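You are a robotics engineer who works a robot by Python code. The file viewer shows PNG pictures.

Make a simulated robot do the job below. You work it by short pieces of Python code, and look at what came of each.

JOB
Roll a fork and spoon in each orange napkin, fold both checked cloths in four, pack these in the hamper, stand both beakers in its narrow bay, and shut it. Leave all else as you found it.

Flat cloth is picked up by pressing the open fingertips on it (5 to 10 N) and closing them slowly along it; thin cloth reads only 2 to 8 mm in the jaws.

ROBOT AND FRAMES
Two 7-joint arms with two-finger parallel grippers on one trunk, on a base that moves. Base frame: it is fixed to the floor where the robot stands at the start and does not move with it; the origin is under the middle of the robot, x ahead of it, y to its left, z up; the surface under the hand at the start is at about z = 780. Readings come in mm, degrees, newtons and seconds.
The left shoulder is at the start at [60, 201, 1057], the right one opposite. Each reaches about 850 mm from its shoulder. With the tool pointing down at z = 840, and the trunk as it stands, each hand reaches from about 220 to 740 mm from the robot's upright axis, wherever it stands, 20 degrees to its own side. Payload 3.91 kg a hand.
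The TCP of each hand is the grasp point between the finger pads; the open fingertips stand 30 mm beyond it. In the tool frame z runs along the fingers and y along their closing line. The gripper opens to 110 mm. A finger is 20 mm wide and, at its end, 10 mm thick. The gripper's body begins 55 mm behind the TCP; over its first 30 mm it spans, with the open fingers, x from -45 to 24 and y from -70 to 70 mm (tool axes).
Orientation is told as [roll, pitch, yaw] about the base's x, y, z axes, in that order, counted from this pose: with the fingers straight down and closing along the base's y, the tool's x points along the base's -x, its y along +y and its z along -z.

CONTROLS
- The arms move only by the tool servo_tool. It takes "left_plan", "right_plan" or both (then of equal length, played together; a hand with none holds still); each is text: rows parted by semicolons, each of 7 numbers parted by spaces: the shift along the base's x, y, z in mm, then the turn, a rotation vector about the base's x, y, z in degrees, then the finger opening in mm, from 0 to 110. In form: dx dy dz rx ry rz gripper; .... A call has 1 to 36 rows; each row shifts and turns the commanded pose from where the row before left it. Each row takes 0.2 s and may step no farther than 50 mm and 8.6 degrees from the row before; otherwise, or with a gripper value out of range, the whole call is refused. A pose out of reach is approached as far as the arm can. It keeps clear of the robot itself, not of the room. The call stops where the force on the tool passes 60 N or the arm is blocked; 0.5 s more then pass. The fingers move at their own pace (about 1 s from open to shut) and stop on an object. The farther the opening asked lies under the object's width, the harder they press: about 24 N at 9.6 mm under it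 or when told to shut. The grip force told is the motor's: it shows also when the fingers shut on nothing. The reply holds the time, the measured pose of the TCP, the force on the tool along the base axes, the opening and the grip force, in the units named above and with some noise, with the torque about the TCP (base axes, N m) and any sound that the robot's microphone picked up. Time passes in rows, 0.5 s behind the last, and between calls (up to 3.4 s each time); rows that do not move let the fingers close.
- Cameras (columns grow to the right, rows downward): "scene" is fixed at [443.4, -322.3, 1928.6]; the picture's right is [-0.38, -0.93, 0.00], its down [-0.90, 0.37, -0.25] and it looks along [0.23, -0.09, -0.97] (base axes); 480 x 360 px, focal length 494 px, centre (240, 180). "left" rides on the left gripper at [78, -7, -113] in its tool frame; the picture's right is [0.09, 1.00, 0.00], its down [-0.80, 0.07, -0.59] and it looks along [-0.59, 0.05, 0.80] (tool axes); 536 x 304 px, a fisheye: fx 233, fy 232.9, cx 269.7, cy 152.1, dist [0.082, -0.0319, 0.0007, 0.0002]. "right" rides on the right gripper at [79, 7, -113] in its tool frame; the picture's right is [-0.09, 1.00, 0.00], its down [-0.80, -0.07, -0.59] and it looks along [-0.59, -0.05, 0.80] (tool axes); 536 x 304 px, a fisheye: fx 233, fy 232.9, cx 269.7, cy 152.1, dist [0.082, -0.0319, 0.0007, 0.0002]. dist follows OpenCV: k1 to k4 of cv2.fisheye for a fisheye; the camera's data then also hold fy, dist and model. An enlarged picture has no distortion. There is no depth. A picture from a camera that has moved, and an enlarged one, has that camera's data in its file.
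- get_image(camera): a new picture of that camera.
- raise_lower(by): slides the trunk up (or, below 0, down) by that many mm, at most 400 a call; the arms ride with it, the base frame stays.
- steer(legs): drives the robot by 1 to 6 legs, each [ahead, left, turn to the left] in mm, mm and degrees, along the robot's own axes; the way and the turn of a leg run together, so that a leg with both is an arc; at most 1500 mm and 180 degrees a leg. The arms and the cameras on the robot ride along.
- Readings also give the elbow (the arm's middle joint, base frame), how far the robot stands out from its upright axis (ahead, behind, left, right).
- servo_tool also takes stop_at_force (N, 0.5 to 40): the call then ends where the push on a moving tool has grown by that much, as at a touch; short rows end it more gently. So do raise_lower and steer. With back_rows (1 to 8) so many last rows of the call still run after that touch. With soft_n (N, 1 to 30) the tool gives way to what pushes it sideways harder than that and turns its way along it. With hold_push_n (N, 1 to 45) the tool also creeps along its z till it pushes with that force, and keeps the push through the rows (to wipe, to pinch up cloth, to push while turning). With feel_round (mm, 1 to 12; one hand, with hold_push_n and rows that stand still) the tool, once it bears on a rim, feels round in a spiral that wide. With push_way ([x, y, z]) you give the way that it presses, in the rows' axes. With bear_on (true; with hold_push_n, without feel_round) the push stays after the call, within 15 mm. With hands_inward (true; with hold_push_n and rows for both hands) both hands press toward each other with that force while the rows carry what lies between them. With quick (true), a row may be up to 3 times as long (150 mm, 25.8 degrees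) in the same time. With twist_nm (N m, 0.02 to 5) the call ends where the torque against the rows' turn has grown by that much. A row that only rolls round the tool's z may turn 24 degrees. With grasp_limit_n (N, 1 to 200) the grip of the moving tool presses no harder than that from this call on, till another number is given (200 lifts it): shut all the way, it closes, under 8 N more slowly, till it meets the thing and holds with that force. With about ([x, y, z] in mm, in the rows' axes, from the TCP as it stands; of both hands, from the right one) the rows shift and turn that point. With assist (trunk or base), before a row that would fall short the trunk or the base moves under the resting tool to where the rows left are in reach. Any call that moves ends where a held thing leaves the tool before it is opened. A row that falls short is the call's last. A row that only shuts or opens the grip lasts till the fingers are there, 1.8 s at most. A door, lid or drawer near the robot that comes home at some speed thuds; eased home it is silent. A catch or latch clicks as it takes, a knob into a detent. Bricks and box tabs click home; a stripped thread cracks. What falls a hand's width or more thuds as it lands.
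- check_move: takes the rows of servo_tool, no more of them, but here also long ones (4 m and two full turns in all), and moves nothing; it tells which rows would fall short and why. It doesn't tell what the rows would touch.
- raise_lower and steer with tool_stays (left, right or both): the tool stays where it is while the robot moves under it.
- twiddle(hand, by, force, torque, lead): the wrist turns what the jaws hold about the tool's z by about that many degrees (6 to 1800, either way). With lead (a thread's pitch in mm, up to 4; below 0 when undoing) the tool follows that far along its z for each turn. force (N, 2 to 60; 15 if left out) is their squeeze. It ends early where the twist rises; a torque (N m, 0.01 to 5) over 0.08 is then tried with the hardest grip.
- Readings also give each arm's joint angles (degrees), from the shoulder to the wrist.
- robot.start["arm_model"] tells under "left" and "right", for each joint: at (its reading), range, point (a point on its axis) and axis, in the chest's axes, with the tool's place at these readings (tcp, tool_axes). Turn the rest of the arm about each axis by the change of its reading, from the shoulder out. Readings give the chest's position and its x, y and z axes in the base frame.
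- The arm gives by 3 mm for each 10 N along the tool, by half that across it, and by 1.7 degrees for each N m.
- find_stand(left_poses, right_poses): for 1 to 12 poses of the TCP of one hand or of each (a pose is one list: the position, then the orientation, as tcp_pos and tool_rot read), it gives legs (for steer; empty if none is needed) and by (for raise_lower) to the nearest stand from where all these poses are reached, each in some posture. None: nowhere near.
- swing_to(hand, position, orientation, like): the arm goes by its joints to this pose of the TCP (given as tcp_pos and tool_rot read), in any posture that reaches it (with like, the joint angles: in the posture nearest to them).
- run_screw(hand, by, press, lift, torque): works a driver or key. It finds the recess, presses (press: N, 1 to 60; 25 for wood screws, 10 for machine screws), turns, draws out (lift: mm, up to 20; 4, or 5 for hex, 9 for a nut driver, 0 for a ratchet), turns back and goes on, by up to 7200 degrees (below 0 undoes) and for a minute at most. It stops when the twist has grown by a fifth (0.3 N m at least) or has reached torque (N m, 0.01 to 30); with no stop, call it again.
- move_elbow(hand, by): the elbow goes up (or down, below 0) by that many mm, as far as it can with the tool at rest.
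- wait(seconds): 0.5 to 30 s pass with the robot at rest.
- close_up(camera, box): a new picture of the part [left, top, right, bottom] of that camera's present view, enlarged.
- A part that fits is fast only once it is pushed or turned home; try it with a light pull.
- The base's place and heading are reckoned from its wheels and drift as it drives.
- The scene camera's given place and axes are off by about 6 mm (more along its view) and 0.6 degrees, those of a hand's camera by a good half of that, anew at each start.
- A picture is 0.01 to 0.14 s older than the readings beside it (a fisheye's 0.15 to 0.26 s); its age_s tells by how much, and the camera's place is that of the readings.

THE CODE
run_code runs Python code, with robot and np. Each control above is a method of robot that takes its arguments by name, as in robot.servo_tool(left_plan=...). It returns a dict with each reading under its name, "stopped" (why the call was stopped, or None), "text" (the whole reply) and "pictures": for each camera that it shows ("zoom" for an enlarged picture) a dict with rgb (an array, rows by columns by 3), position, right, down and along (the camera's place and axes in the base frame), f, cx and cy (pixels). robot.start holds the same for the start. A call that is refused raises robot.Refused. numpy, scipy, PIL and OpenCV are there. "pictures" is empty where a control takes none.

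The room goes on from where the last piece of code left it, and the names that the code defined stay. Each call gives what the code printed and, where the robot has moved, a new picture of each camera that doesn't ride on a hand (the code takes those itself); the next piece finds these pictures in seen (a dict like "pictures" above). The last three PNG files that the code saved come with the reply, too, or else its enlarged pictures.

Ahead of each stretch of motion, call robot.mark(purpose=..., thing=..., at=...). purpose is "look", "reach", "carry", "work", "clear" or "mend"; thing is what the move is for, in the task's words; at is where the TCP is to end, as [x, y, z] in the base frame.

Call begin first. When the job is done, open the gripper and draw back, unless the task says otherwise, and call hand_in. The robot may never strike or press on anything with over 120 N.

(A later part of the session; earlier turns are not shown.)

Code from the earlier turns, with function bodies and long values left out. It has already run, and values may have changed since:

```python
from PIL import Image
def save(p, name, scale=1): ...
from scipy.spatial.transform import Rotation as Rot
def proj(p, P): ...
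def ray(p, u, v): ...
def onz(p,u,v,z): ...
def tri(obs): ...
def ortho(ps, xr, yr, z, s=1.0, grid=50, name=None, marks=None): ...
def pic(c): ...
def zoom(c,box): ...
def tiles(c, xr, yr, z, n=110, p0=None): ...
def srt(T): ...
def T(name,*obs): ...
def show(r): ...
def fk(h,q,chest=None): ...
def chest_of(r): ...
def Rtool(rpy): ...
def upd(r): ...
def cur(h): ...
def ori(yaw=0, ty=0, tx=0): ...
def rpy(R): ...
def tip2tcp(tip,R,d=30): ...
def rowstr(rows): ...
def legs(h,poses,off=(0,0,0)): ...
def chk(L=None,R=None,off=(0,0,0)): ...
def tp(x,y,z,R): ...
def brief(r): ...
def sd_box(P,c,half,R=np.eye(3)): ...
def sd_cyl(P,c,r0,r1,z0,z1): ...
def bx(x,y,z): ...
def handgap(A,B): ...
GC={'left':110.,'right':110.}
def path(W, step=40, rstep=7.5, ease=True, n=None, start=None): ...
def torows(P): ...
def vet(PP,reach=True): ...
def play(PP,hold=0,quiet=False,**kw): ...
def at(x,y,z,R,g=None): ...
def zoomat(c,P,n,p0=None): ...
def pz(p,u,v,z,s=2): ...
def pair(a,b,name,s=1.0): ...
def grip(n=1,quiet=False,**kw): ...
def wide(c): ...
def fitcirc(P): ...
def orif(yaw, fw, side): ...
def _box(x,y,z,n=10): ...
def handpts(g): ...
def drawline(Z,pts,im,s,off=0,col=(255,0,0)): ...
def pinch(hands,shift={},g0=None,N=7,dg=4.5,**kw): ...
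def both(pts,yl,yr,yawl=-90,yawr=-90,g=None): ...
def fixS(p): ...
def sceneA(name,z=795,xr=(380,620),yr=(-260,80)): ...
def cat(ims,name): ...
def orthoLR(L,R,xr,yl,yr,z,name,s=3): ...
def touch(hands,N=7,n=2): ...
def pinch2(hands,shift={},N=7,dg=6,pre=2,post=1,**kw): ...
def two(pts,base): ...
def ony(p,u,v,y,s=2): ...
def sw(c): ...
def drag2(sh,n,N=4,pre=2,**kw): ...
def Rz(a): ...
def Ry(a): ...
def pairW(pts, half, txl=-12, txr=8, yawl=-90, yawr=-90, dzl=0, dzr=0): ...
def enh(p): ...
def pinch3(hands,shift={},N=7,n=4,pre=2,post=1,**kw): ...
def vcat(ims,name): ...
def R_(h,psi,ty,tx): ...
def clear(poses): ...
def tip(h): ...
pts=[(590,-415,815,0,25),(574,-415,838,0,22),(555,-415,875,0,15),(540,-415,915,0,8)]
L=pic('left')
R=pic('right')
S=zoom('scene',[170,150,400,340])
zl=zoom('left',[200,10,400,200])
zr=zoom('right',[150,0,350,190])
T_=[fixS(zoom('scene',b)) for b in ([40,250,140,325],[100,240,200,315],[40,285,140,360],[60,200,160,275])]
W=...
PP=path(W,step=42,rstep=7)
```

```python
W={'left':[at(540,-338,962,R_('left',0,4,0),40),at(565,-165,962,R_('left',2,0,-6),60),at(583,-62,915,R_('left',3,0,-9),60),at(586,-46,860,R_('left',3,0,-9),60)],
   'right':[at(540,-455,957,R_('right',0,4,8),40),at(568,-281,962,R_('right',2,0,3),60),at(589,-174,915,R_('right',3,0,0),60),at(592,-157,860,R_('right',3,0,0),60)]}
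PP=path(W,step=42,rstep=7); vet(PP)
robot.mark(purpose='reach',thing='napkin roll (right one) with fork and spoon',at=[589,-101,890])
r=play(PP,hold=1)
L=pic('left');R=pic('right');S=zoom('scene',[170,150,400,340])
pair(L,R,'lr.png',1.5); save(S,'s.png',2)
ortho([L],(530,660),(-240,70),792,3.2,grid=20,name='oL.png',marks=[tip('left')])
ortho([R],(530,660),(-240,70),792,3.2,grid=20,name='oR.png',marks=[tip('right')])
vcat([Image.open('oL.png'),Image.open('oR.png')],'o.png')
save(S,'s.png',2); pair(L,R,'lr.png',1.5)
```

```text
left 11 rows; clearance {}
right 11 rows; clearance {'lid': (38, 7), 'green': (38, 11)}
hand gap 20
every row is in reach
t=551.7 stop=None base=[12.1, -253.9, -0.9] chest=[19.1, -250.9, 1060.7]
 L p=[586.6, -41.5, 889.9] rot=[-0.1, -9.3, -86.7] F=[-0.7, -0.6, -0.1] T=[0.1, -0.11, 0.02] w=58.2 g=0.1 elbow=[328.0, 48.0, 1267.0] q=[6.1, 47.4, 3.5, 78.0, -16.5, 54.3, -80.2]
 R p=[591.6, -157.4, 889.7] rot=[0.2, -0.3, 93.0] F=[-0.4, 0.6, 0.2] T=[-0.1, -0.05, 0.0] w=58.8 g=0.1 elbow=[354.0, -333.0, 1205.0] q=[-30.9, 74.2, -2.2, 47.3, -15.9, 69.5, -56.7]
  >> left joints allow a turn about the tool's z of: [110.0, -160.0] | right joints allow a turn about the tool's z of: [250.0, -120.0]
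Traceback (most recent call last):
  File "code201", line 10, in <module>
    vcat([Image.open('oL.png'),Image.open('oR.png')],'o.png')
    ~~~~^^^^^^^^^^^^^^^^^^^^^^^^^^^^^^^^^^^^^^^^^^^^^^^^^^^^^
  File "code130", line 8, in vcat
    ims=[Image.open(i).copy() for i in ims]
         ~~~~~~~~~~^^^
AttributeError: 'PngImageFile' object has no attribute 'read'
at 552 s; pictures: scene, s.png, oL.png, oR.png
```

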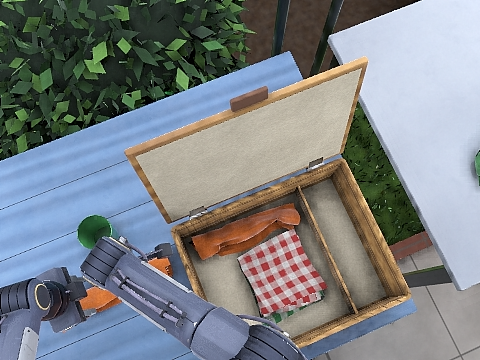

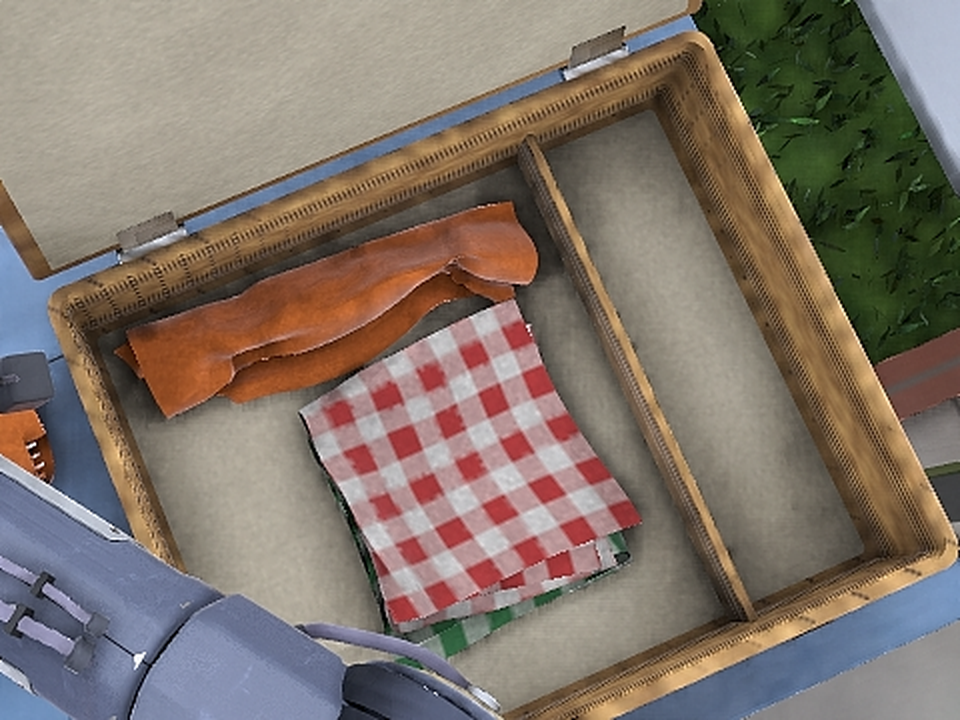

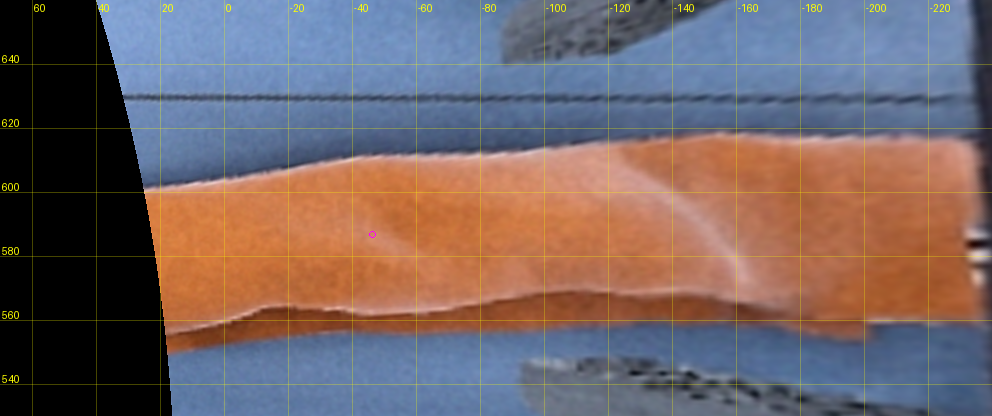

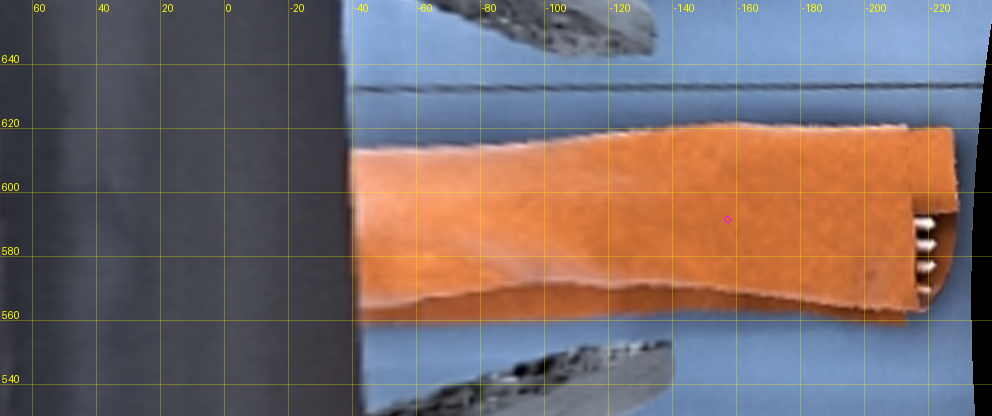

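```python
W={'left':[at(586.5,-46,815,R_('left',3,0,-9),65),at(586.5,-46,784.7,R_('left',3,0,-9),65)],
   'right':[at(592,-157,815,R_('right',3,0,0),65),at(592,-157,783.2,R_('right',3,0,0),65)]}
PP=path(W,step=24,rstep=7); vet(PP,reach=False)
robot.mark(purpose='reach',thing='napkin roll (right one) with fork and spoon',at=[589,-101,814])
r=play(PP,hold=1)
print(tip('left'),tip('right'))
L=pic('left');R=pic('right'); pair(L,R,'lr.png',1.5)
```

```text
left 5 rows; clearance {'green': (34, 4)}
right 5 rows; clearance {'wallL': (8, 5), 'wallF': (18, 5), 'lid': (35, 4), 'green': (14, 4)}
hand gap 23
t=553.0 stop=None base=[12.1, -253.9, -0.9] chest=[19.2, -250.7, 1060.7]
 L p=[585.5, -41.3, 813.6] rot=[-0.1, -8.8, -87.2] F=[-0.4, -0.1, 0.1] T=[0.02, -0.07, 0.01] w=65.1 g=0.2 elbow=[357.0, 47.0, 1227.0] q=[8.2, 55.6, 2.3, 78.0, -18.3, 45.9, -80.6]
 R p=[592.0, -156.2, 812.8] rot=[0.0, 0.3, 93.0] F=[-0.1, 0.7, 0.4] T=[-0.1, -0.01, 0.01] w=64.8 g=0.1 elbow=[367.0, -322.0, 1163.0] q=[-29.2, 81.7, -2.9, 46.5, -16.9, 62.7, -56.2]
  >> left joints allow a turn about the tool's z of: [110.0, -150.0] | right joints allow a turn about the tool's z of: [250.0, -120.0]
[585.7 -45.9 784. ] [ 592.  -156.4  782.8]
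at 553 s; pictures: scene, lr.png
```

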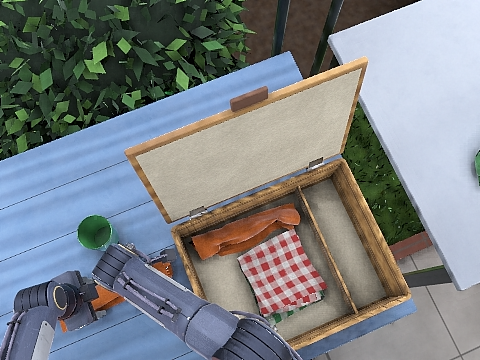

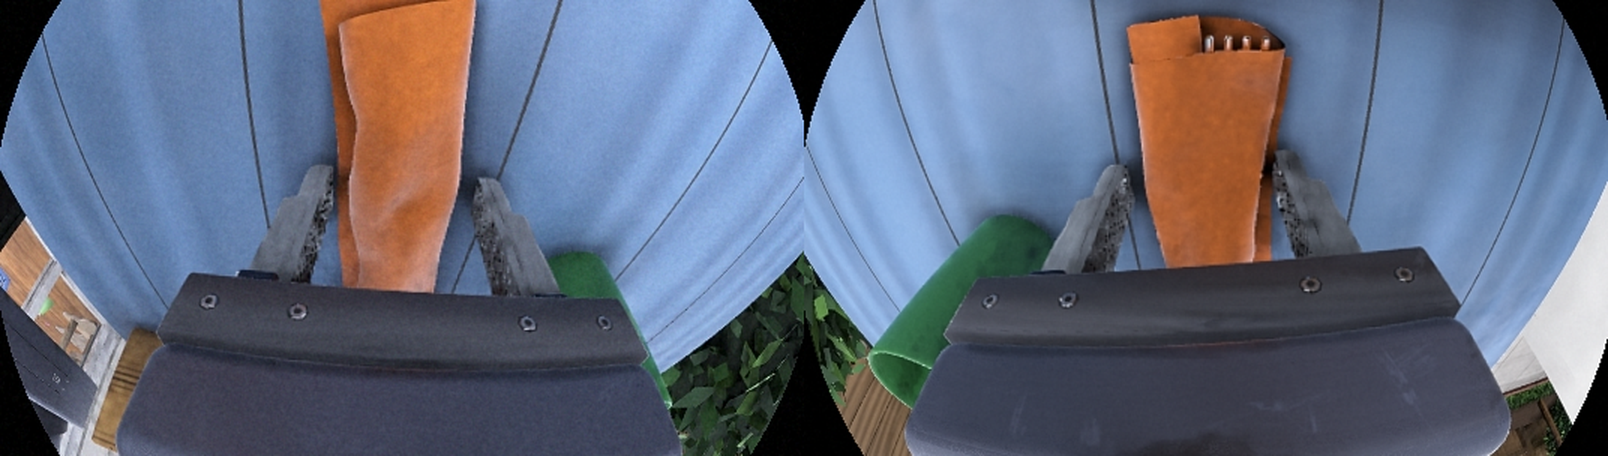

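```python
r=grip(3,left=0,right=0,grasp_limit_n=14)
L=pic('left');R=pic('right'); pair(L,R,'lr.png',1.5)
pair(wide('left'),wide('right'),'w.png',1.2)
```

```text
t=555.5 stop=None base=[12.2, -253.9, -0.9] chest=[19.0, -250.9, 1060.7]
 L p=[585.9, -41.4, 814.2] rot=[0.3, -9.0, -86.7] F=[0.6, -0.5, 1.7] T=[0.01, -0.19, 0.23] w=17.4 g=13.3 elbow=[356.0, 48.0, 1228.0] q=[8.3, 55.4, 2.3, 78.3, -18.2, 45.4, -80.3]
 R p=[592.0, -156.6, 813.2] rot=[0.4, 0.3, 92.8] F=[-0.6, 0.8, 2.2] T=[-0.12, 0.01, -0.11] w=29.1 g=13.1 elbow=[367.0, -322.0, 1162.0] q=[-29.1, 81.9, -2.8, 45.9, -16.7, 63.3, -56.1]
  >> left joints allow a turn about the tool's z of: [110.0, -150.0] | right joints allow a turn about the tool's z of: [250.0, -120.0]
at 556 s; pictures: scene, lr.png, w.png
```

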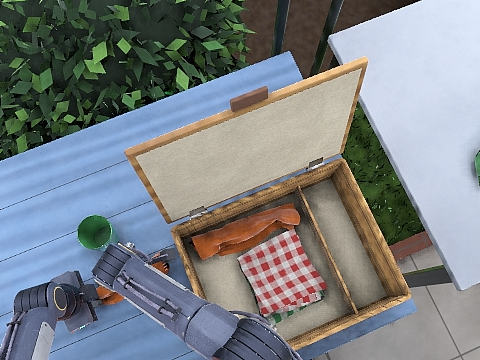

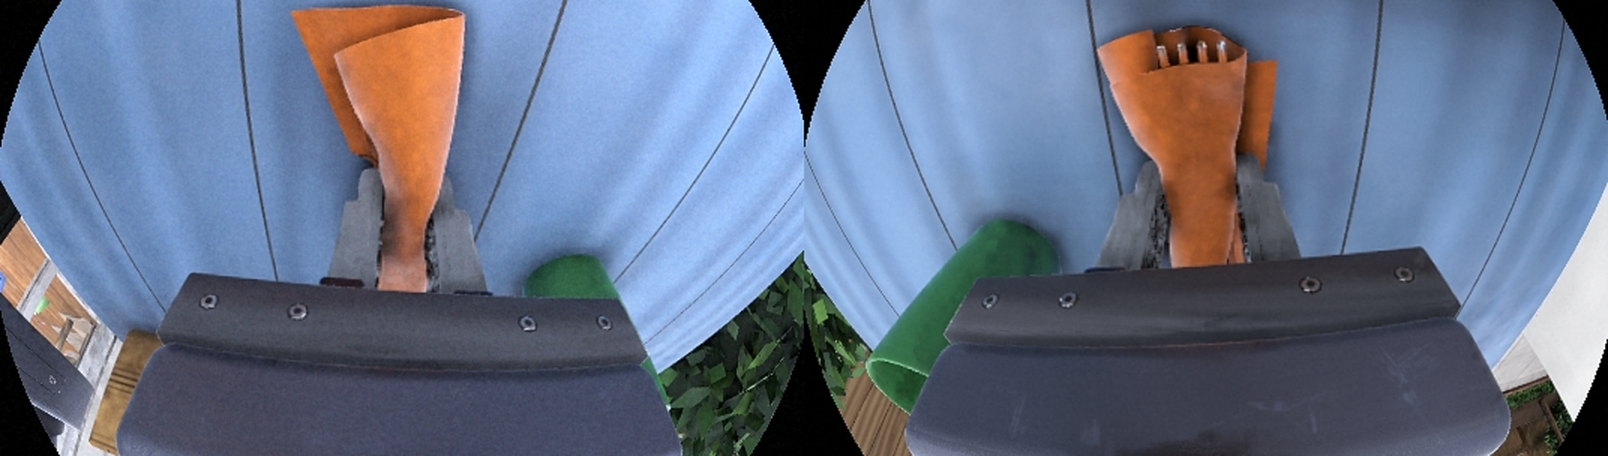

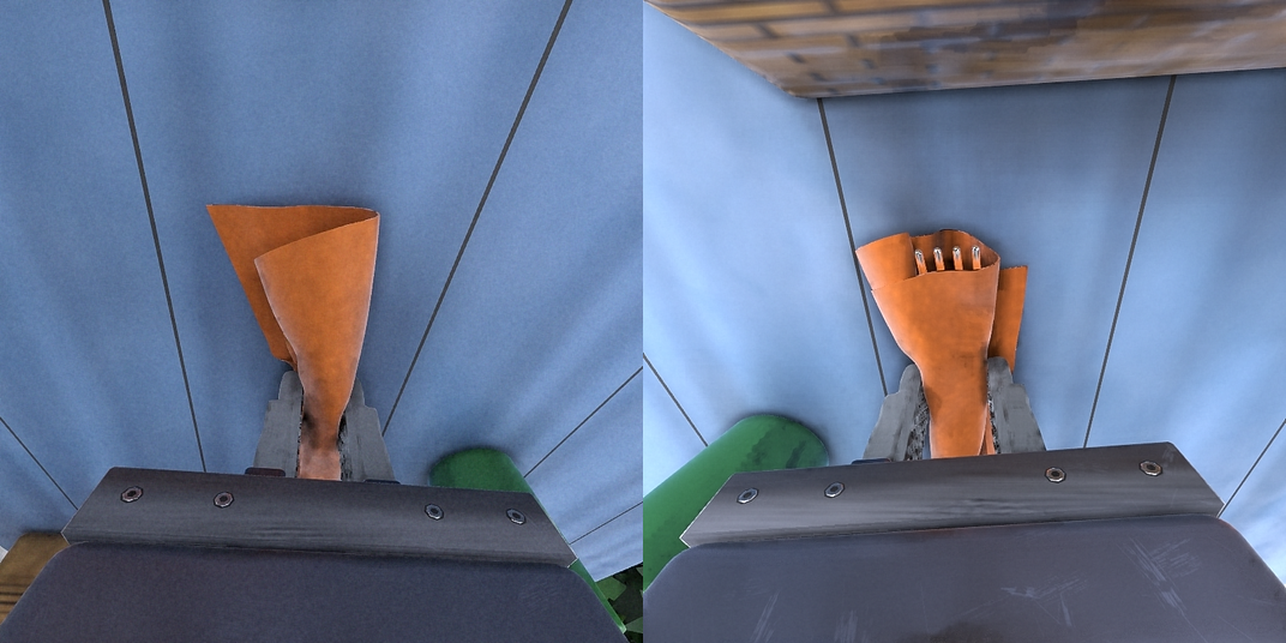

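```python
tl,tr=tip('left'),tip('right'); cA=(tl+tr)/2; halfA=np.linalg.norm((tl-tr)[:2])/2; print(tl,tr,cA,halfA,np.degrees(np.arctan2(-(tl-tr)[0],(tl-tr)[1])))
MA=dict(txl=-9,txr=0,yawl=-90,yawr=90,dzl=0.7,dzr=-0.7)
W=pairW([(cA[0],cA[1],cA[2]+15,3,0),(cA[0]-6,cA[1],cA[2]+55,3,0)],halfA,**MA); PP=path(W,step=16,rstep=5); vet(PP,reach=False)
robot.mark(purpose='carry',thing='napkin roll (right one) with fork and spoon',at=[500,-415,1010])
r=play(PP)
pair(wide('left'),wide('right'),'w.png',1.2)
```

```text
[586.3 -46.1 784.6] [ 591.8 -156.8  783.2] [ 589.1 -101.4  783.9] 55.413060292202836 2.829861152581992
left 5 rows; clearance {'green': (35, 1)}
right 5 rows; clearance {'wallL': (10, 0), 'wallF': (18, 0), 'lid': (35, 0), 'green': (13, 0)}
hand gap 23
t=558.0 stop=None base=[12.1, -253.9, -0.9] chest=[19.1, -250.8, 1060.7]
 L p=[579.5, -41.5, 868.3] rot=[-0.1, -8.8, -86.8] F=[0.5, -1.7, -0.8] T=[0.09, -0.12, 0.27] w=17.4 g=13.1 elbow=[333.0, 49.0, 1260.0] q=[6.7, 48.7, 3.1, 80.1, -17.6, 51.0, -79.6]
 R p=[586.1, -156.6, 867.7] rot=[-0.4, 0.0, 93.0] F=[-1.1, 1.8, -0.4] T=[-0.1, 0.04, -0.18] w=28.5 g=13.7 elbow=[355.0, -331.0, 1201.0] q=[-30.9, 74.9, -2.4, 50.2, -16.7, 65.6, -55.5]
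  >> left joints allow a turn about the tool's z of: [110.0, -160.0] | right joints allow a turn about the tool's z of: [250.0, -130.0]
at 558 s; pictures: scene, w.png
```

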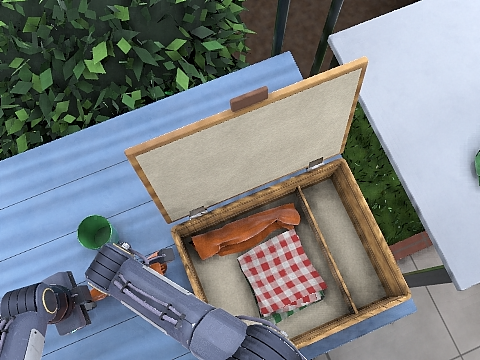

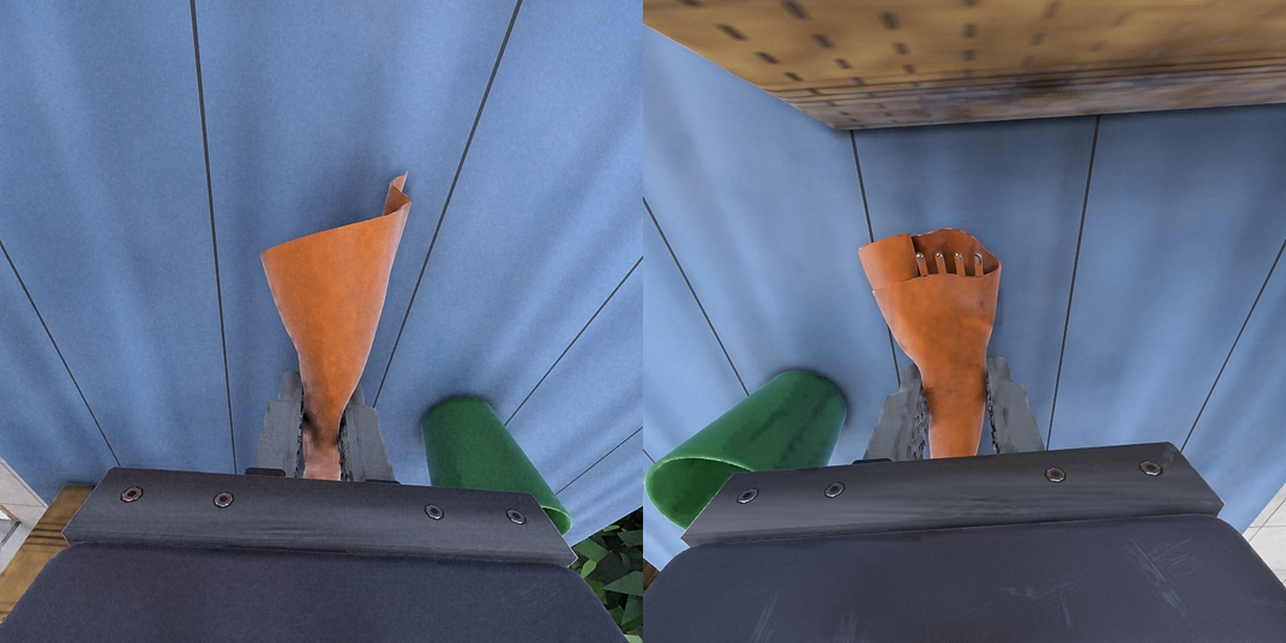

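```python
W=pairW([(565,-104,920,2.5,-2),(530,-140,985,2,-5),(470,-290,996,1,-8),(430,-405,985,0,-10),(422,-421,945,0,-10)],halfA,**MA); PP=path(W,step=36,rstep=6)
vet(PP)
for h in PP: print(h,[ (np.round(p+30*R[:,2]).astype(int).tolist()) for p,R,g in PP[h]])
W2=pairW([(420,-421,885,0,-10),(440,-421,855,0,-3),(465,-421,835,0,8),(488,-421,824,0,17)],halfA,**MA); P2=path(W2,step=18,rstep=5,start={h:PP[h][-1] for h in PP})
vet(P2,reach=False)
print(robot.check_move(**{h+'_plan':rowstr(torows(PP[h]+P2[h][1:])[:36]) for h in PP})['text'])
```

```text
left 15 rows; clearance {}
right 15 rows; clearance {}
hand gap 23
every row is in reach
left [[580, -46, 839], [577, -46, 858], [570, -47, 893], [560, -49, 927], [548, -60, 959], [532, -80, 984], [514, -110, 990], [501, -143, 993], [489, -176, 995], [478, -210, 996], [466, -243, 997], [455, -277, 996], [444, -311, 993], [432, -344, 988], [424, -362, 961], [422, -366, 946]]
right [[586, -157, 838], [584, -157, 857], [576, -158, 892], [565, -160, 926], [552, -171, 957], [536, -190, 982], [518, -221, 989], [504, -253, 992], [492, -287, 994], [480, -321, 995], [468, -354, 995], [456, -388, 994], [445, -421, 992], [433, -454, 986], [424, -473, 960], [422, -476, 944]]
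left 11 rows; clearance {'wallL': (18, 11)}
right 11 rows; clearance {}
hand gap 24
every row is in reach
at 562 s; pictures: scene
```

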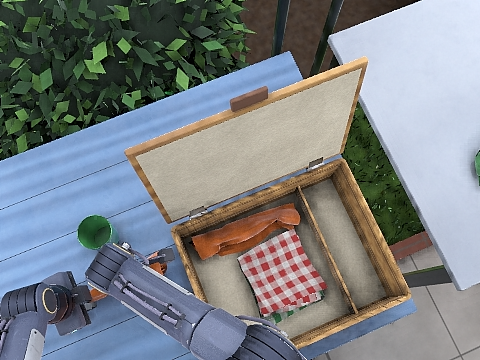

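```python
W=pairW([(565,-104,920,2.5,-2),(530,-138,988,2,-5),(470,-290,998,1,-8),(430,-412,990,0,-10),(422,-423,950,0,-10)],halfA,**MA); PP=path(W,step=36,rstep=6)
r=play(PP,hold=1)
L=pic('left');R=pic('right'); wl,wr=wide('left'),wide('right')
pair(L,R,'lr.png',1.5)
ortho([L,wl],(330,650),(-580,-250),812,2.5,grid=20,name='oL.png')
ortho([R,wr],(330,650),(-580,-250),812,2.5,grid=20,name='oR.png')
cat(['oL.png','oR.png'],'o.png')
pair(L,R,'lr.png',1.5)
```

```text
t=568.1 stop=stopped in row 12 (right hand): the held thing left the tool; the commanded pose is now the measured one base=[12.1, -253.9, -0.9] chest=[18.4, -251.9, 1059.9]
 L p=[459.9, -274.8, 1027.8] rot=[-9.2, -9.1, -88.4] F=[-0.4, 0.1, -0.7] T=[0.08, -0.07, 0.02] w=14.4 g=14.0 elbow=[275.0, -41.0, 1336.0] q=[-22.8, 38.9, 9.8, 84.3, -11.2, 70.7, -50.6]
 R p=[461.3, -391.2, 1026.3] rot=[9.0, -0.2, 90.7] F=[-0.3, 0.7, 0.4] T=[-0.11, -0.04, 0.01] w=10.8 g=0.0 elbow=[229.0, -505.0, 1356.0] q=[-19.7, 29.4, -4.5, 91.2, -15.0, 74.3, -68.5]
  >> left joints allow a turn about the tool's z of: [150.0, -160.0] | right joints allow a turn about the tool's z of: [300.0, -140.0] | stopped in row 12 (right hand): the held thing left the tool; the commanded pose is now the measured one
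at 568 s; pictures: scene, oR.png, o.png, lr.png
```

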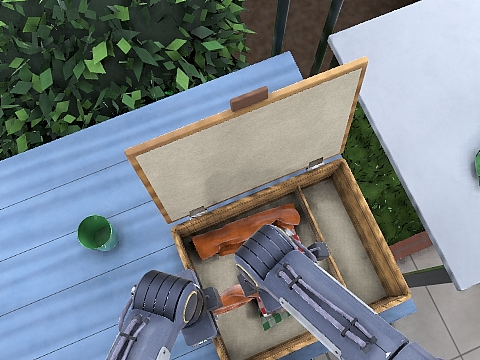

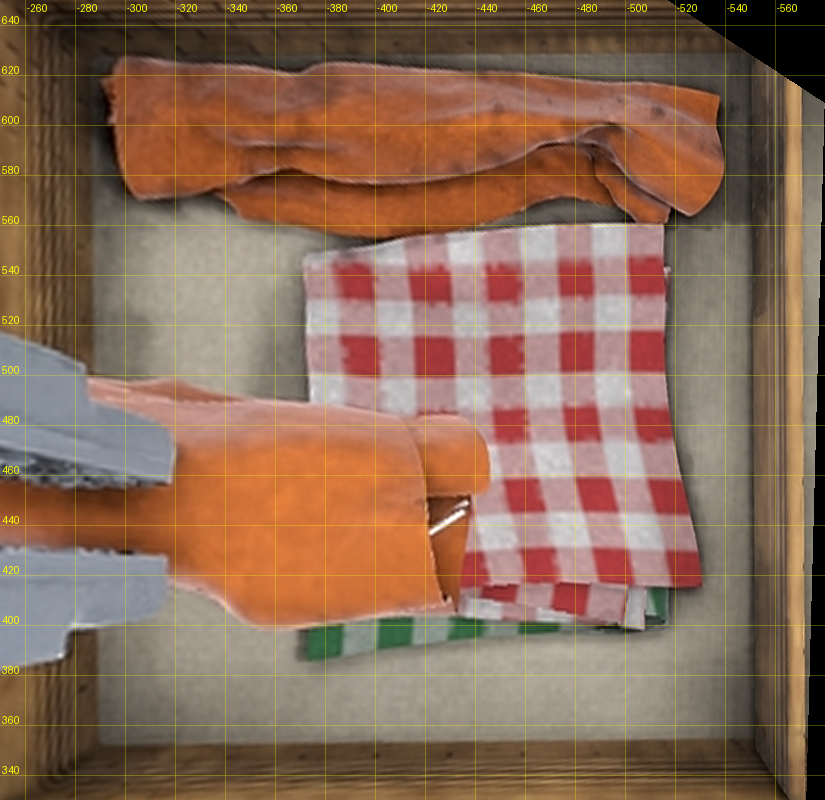

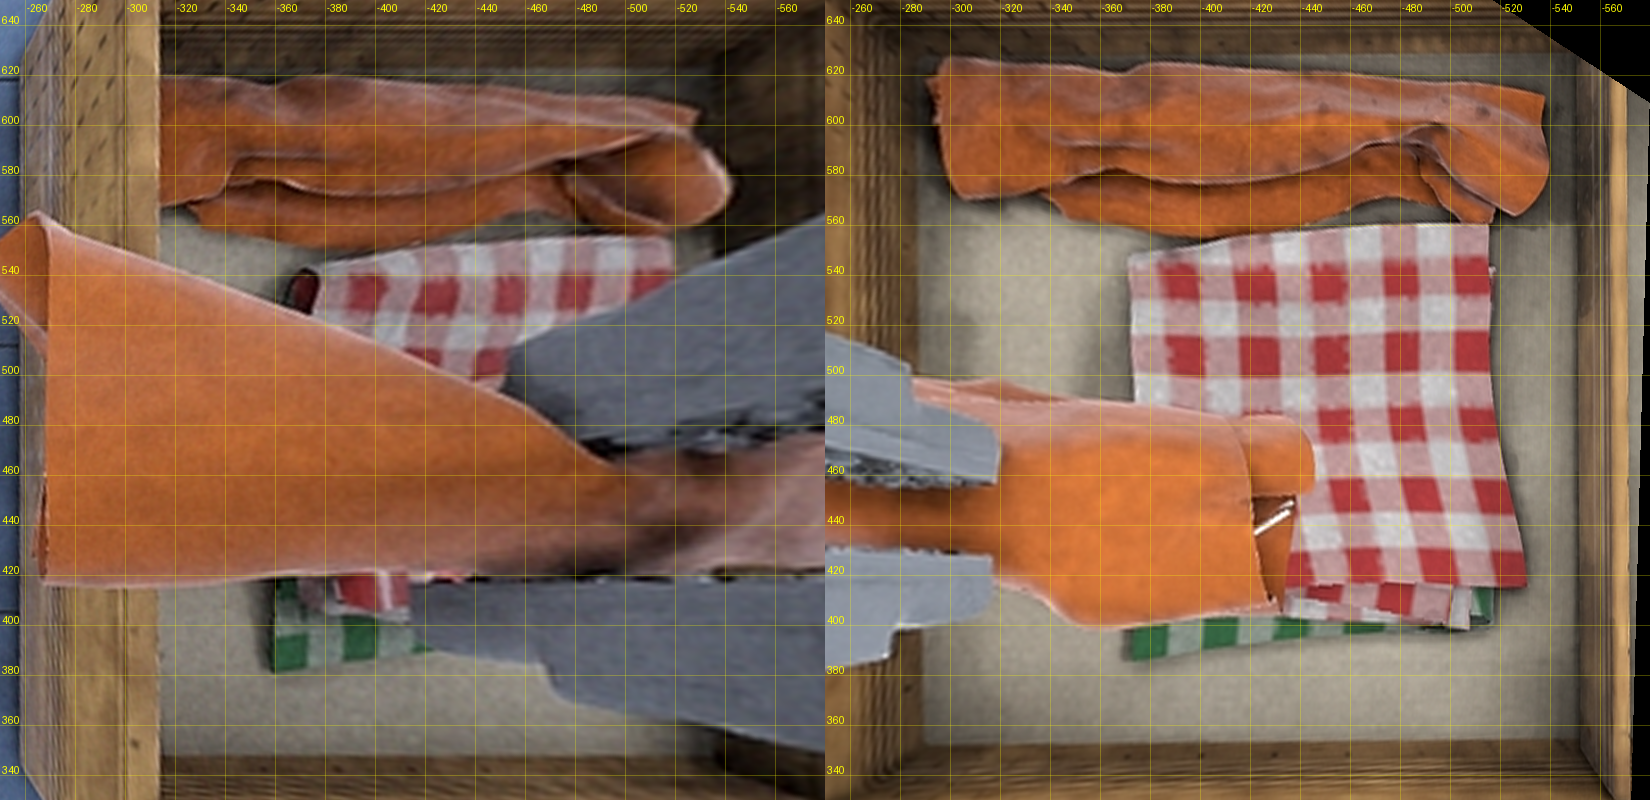

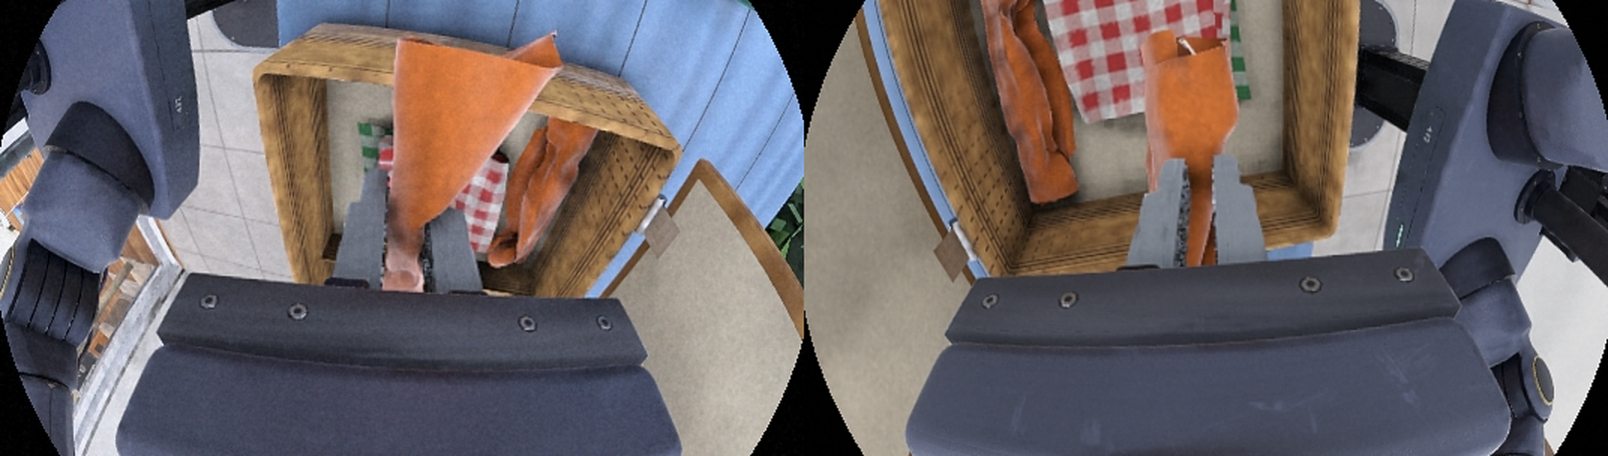

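```python
GC['right']=10.8
L=pic('left');R=pic('right'); wl,wr=wide('left'),wide('right')
zs=zoom('scene',[180,250,290,345])
pair(wl,wr,'w.png',1.3); save(zs,'s.png',2)
zr=zoom('right',[190,0,330,140]); zl=zoom('left',[220,90,330,200]); pair(zl,zr,'z.png',1.6)
print(tip('left'),tip('right'))
```

```text
[ 455.2 -279.6  998.6] [ 456.6 -391.2  996.7]
at 569 s; pictures: w.png, s.png, z.png
```

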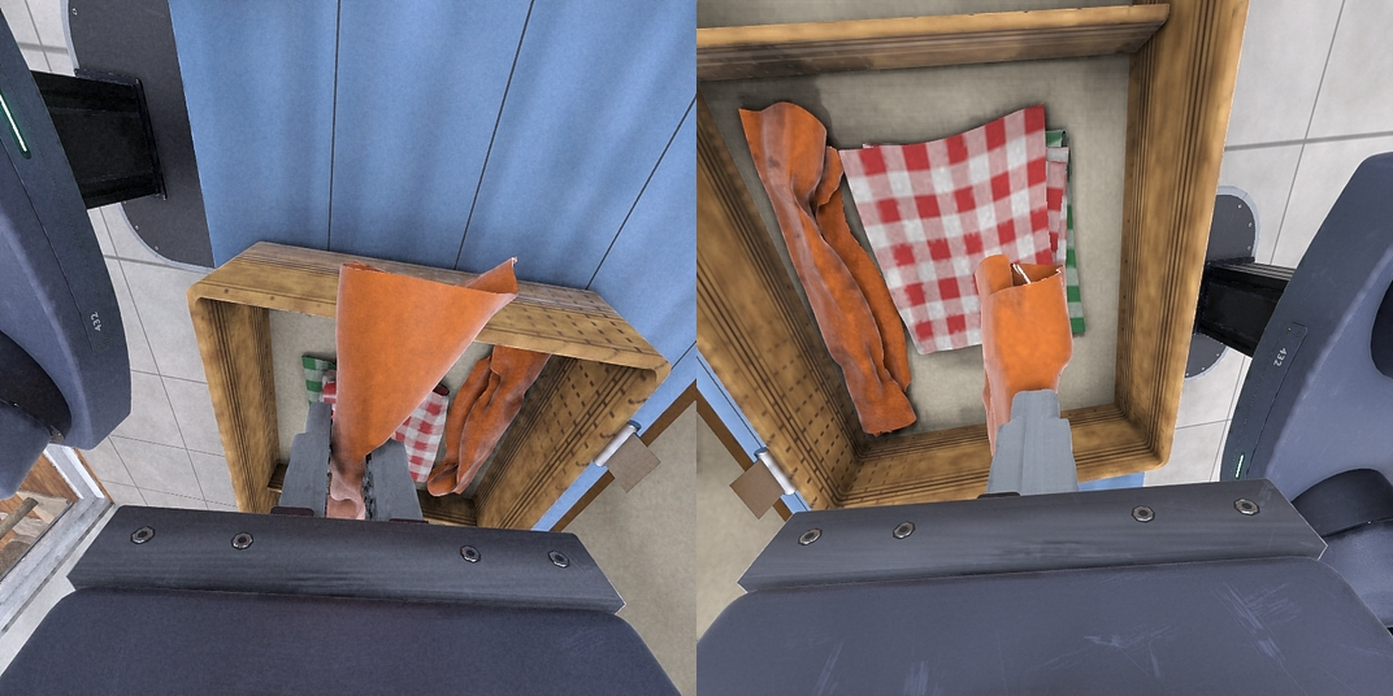

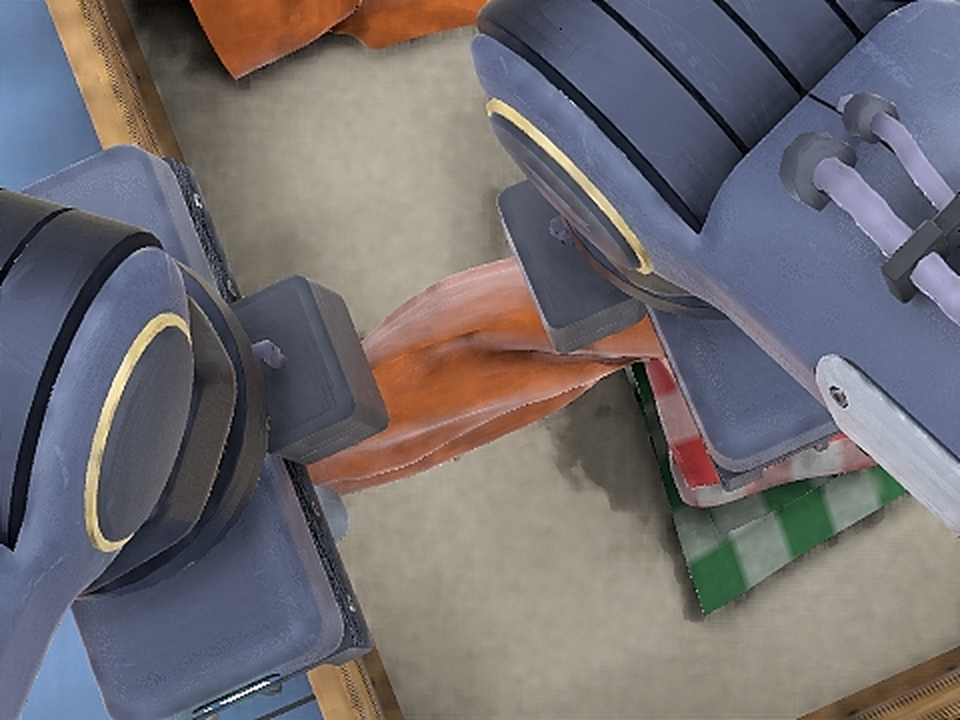

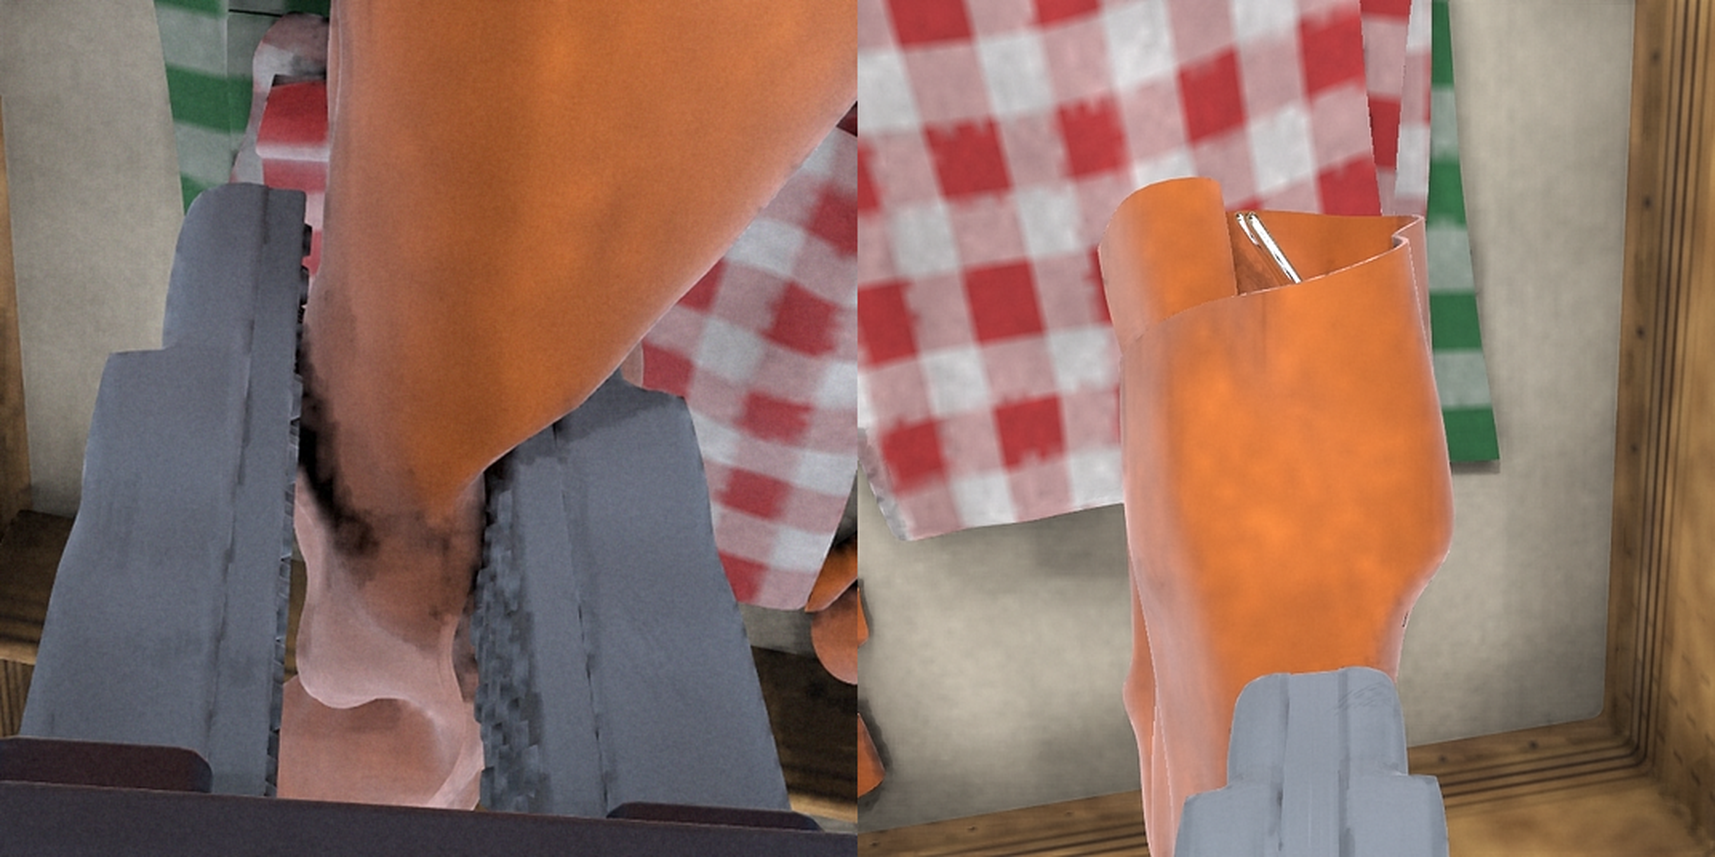

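```python
print(zr['rgb'].shape)
s_=1.6
def px(x,y): return ((x-zl['rgb'].shape[1]*s_)/s_, y/s_)
tlp=tip('left')+np.array([0,0,8])
for nm,(x,y),rad in (('tine',(1246,214),177),('edgeTop',(1300,282),168),('endfar',(1180,178),181),('endnear',(1420,218),178)):
    u,v=px(x,y); d=ray(zr,u,v); d=d[1] if isinstance(d,tuple) else d; o=np.array(zr['position'])
    ts=np.linspace(50,260,2000); P=o+ts[:,None]*d/np.linalg.norm(d); dist=np.linalg.norm(P-tlp,axis=1)
    i=np.where(np.diff(np.sign(dist-rad)))[0]; print(nm,[np.round(P[k],1) for k in i], 'min',dist.min().round(1))
    for z in (1005,995,985,975,965): print('   ',z,np.round(onz(zr,u,v,z),1), np.linalg.norm(onz(zr,u,v,z)-tlp).round(1))
print(zr['position'])
```

```text
(536, 536, 3)
tine [array([ 463.1, -456.4, 1008.8]), array([ 459.9, -452.2,  967.4])] min 175.8
    1005 [ 462.8 -456.  1005. ] 176.6
    995 [ 462.1 -455.   995. ] 175.9
    985 [ 461.3 -454.   985. ] 175.8
    975 [ 460.5 -452.9  975. ] 176.3
    965 [ 459.7 -451.9  965. ] 177.3
edgeTop [] min 168.4
    1005 [ 458.2 -449.7 1005. ] 170.1
    995 [ 457.1 -448.2  995. ] 169.0
    985 [ 455.9 -446.7  985. ] 168.4
    975 [ 454.8 -445.1  975. ] 168.5
    965 [ 453.7 -443.6  965. ] 169.2
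endfar [array([ 468.9, -460. , 1011.3]), array([ 467.6, -457.1,  973.5])] min 180.0
    1005 [ 468.7 -459.6 1005. ] 180.5
    995 [ 468.4 -458.8  995. ] 180.0
    985 [ 468. -458.  985.] 180.2
    975 [ 467.7 -457.3  975. ] 180.8
    965 [ 467.3 -456.5  965. ] 182.1
endnear [array([ 449.9, -456.5, 1025.6]), array([ 434.9, -447.9,  952.2])] min 174.0
    1005 [ 445.7 -454.1 1005. ] 174.8
    995 [ 443.6 -452.9  995. ] 174.1
    985 [ 441.6 -451.7  985. ] 174.0
    975 [ 439.5 -450.6  975. ] 174.5
    965 [ 437.5 -449.4  965. ] 175.7
[ 473.3 -469.9 1139.3]
at 569 s; pictures: none, as the robot has not moved
```

```python
for nm,(x,y) in (('farEdge',(1130,660)),('nearEdge',(1402,660)),('farEdge2',(1125,560)),('nearEdge2',(1452,540)),('farEdge3',(1145,840))):
    u,v=px(x,y); print(nm,[np.round(onz(zr,u,v,z),0).tolist() for z in (990,975,960)])
print(proj(R,onz(zr,*px(1246,214),970)))
pR,RR,_=cur('right')
GC['right']=0
PP=path({'right':[at(456,-391,996,RR,64),at(453,-389,956,RR,64)]},step=20); vet(PP,reach=False)
```

```text
farEdge [[483.0, -406.0, 990.0], [484.0, -399.0, 975.0], [485.0, -393.0, 960.0]]
nearEdge [[447.0, -401.0, 990.0], [445.0, -394.0, 975.0], [442.0, -387.0, 960.0]]
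farEdge2 [[481.0, -419.0, 990.0], [482.0, -414.0, 975.0], [483.0, -409.0, 960.0]]
nearEdge2 [[440.0, -416.0, 990.0], [437.0, -411.0, 975.0], [433.0, -405.0, 960.0]]
farEdge3 [[486.0, -378.0, 990.0], [487.0, -369.0, 975.0], [489.0, -360.0, 960.0]]
[251.5  26. ]
right 4 rows; clearance {}
hand gap 22
at 569 s; pictures: none, as the robot has not moved
```

```python
robot.mark(purpose='mend',thing='napkin roll (right one): grip its slipped end again',at=[465,-389,987])
r=grip(1,quiet=True,right=70)
PP=path({'right':[at(459,-389,975,RR,70),at(460,-388,957,RR,70)]},step=18)
r=play(PP)
wr=wide('right'); zr=zoom('right',[170,0,370,200]); zl=zoom('left',[200,60,340,200]); pair(zl,zr,'z.png',1.6)
```

```text
t=571.8 stop=None base=[12.1, -253.9, -0.9] chest=[18.5, -252.2, 1059.9]
 L p=[459.9, -274.9, 1027.8] rot=[-9.2, -9.1, -88.4] F=[-0.4, 0.0, -0.7] T=[0.09, -0.07, 0.02] w=14.4 g=13.6 elbow=[275.0, -41.0, 1336.0] q=[-22.8, 38.8, 9.8, 84.3, -11.2, 70.6, -50.6]
 R p=[465.2, -388.0, 985.9] rot=[9.4, -0.3, 90.6] F=[-0.5, 0.7, 0.3] T=[-0.1, -0.07, 0.02] w=69.9 g=0.0 elbow=[249.0, -499.0, 1345.0] q=[-18.2, 33.4, -4.6, 93.1, -15.3, 68.5, -68.4]
  >> right joints allow a turn about the tool's z of: [300.0, -140.0]
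at 572 s; pictures: scene, z.png
```

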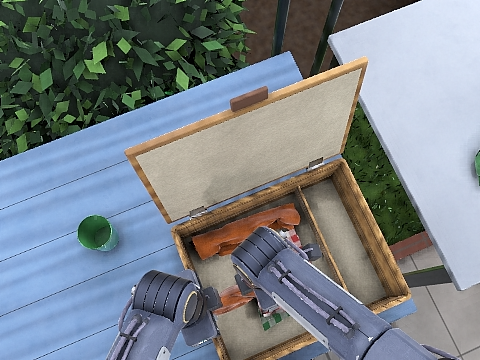

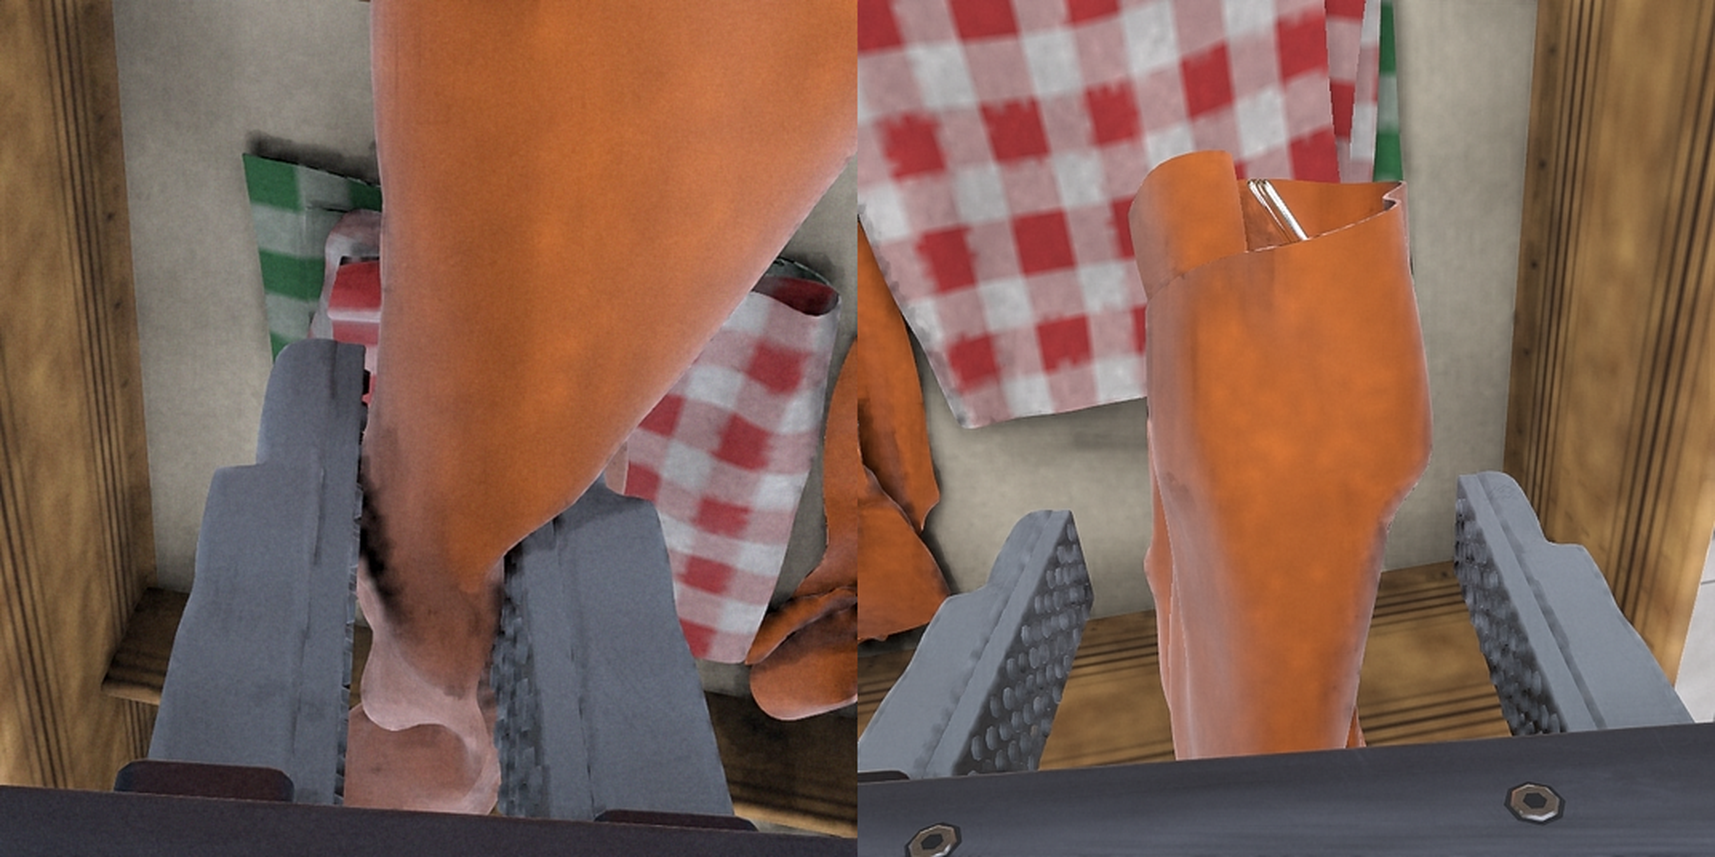

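```python
old={'tine':([462.1,-455,995],[459.7,-451.9,965]),'endfar':([468.4,-458.8,995],[467.3,-456.5,965]),'endnear':([443.6,-452.9,995],[437.5,-449.4,965]),'bulge':([440,-416,990],[433,-405,960])}
new={'tine':(1257,180),'endfar':(1200,151),'endnear':(1403,182),'bulge':(1431,455)}
for k in old:
    a,b=map(np.array,old[k]); u,v=px(*new[k])
    zs_=np.arange(1010,900,-1.); e=[np.linalg.norm((a+(b-a)*(z-a[2])/(b[2]-a[2]))-onz(zr,u,v,z)) for z in zs_]
    i=np.argmin(e); print(k,zs_[i],round(e[i],2),np.round(onz(zr,u,v,zs_[i]),1))
print(tip('right'))
```

```text
tine 944.0 0.68 [ 458.2 -449.1  944. ]
endfar 940.0 1.03 [ 466.6 -453.6  940. ]
endnear 940.0 0.57 [ 432.5 -445.9  940. ]
bulge 965.0 0.08 [ 434.2 -406.8  965. ]
[ 460.3 -387.9  956.3]
at 572 s; pictures: none, as the robot has not moved
```

```python
Rx=lambda a: Rot.from_euler('x',a,degrees=True).as_matrix()
RR=cur('right')[1]
PP=path({'right':[at(459,-381,945,Rx(17)@RR,70)]},step=18,rstep=7); vet(PP,reach=False)
r=play(PP,quiet=True)
r=grip(3,right=0,grasp_limit_n=14)
zr=zoom('right',[170,0,370,200]); zl=zoom('left',[170,0,370,200]); pair(zl,zr,'z.png',1.5)
print(tip('left'),tip('right'))
```

```text
right 4 rows; clearance {}
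hand gap 26
t=576.5 stop=None base=[12.1, -253.9, -0.9] chest=[18.5, -252.3, 1059.9]
 L p=[460.1, -275.0, 1027.8] rot=[-9.1, -9.1, -88.2] F=[-0.2, 0.2, -0.1] T=[0.08, -0.08, 0.11] w=14.4 g=13.4 elbow=[275.0, -41.0, 1336.0] q=[-22.8, 38.8, 9.7, 84.4, -11.2, 70.5, -50.4]
 R p=[464.4, -389.8, 974.0] rot=[8.9, -17.1, 90.5] F=[-0.4, -0.6, 0.4] T=[-0.07, -0.01, -0.15] w=10.5 g=13.1 elbow=[247.0, -539.0, 1337.0] q=[-5.9, 31.4, 1.0, 96.1, -2.9, 61.9, -82.8]
  >> right joints allow a turn about the tool's z of: [310.0, -140.0]
[ 455.5 -279.8  998.6] [ 459.7 -381.1  945.7]
at 577 s; pictures: scene, z.png
```

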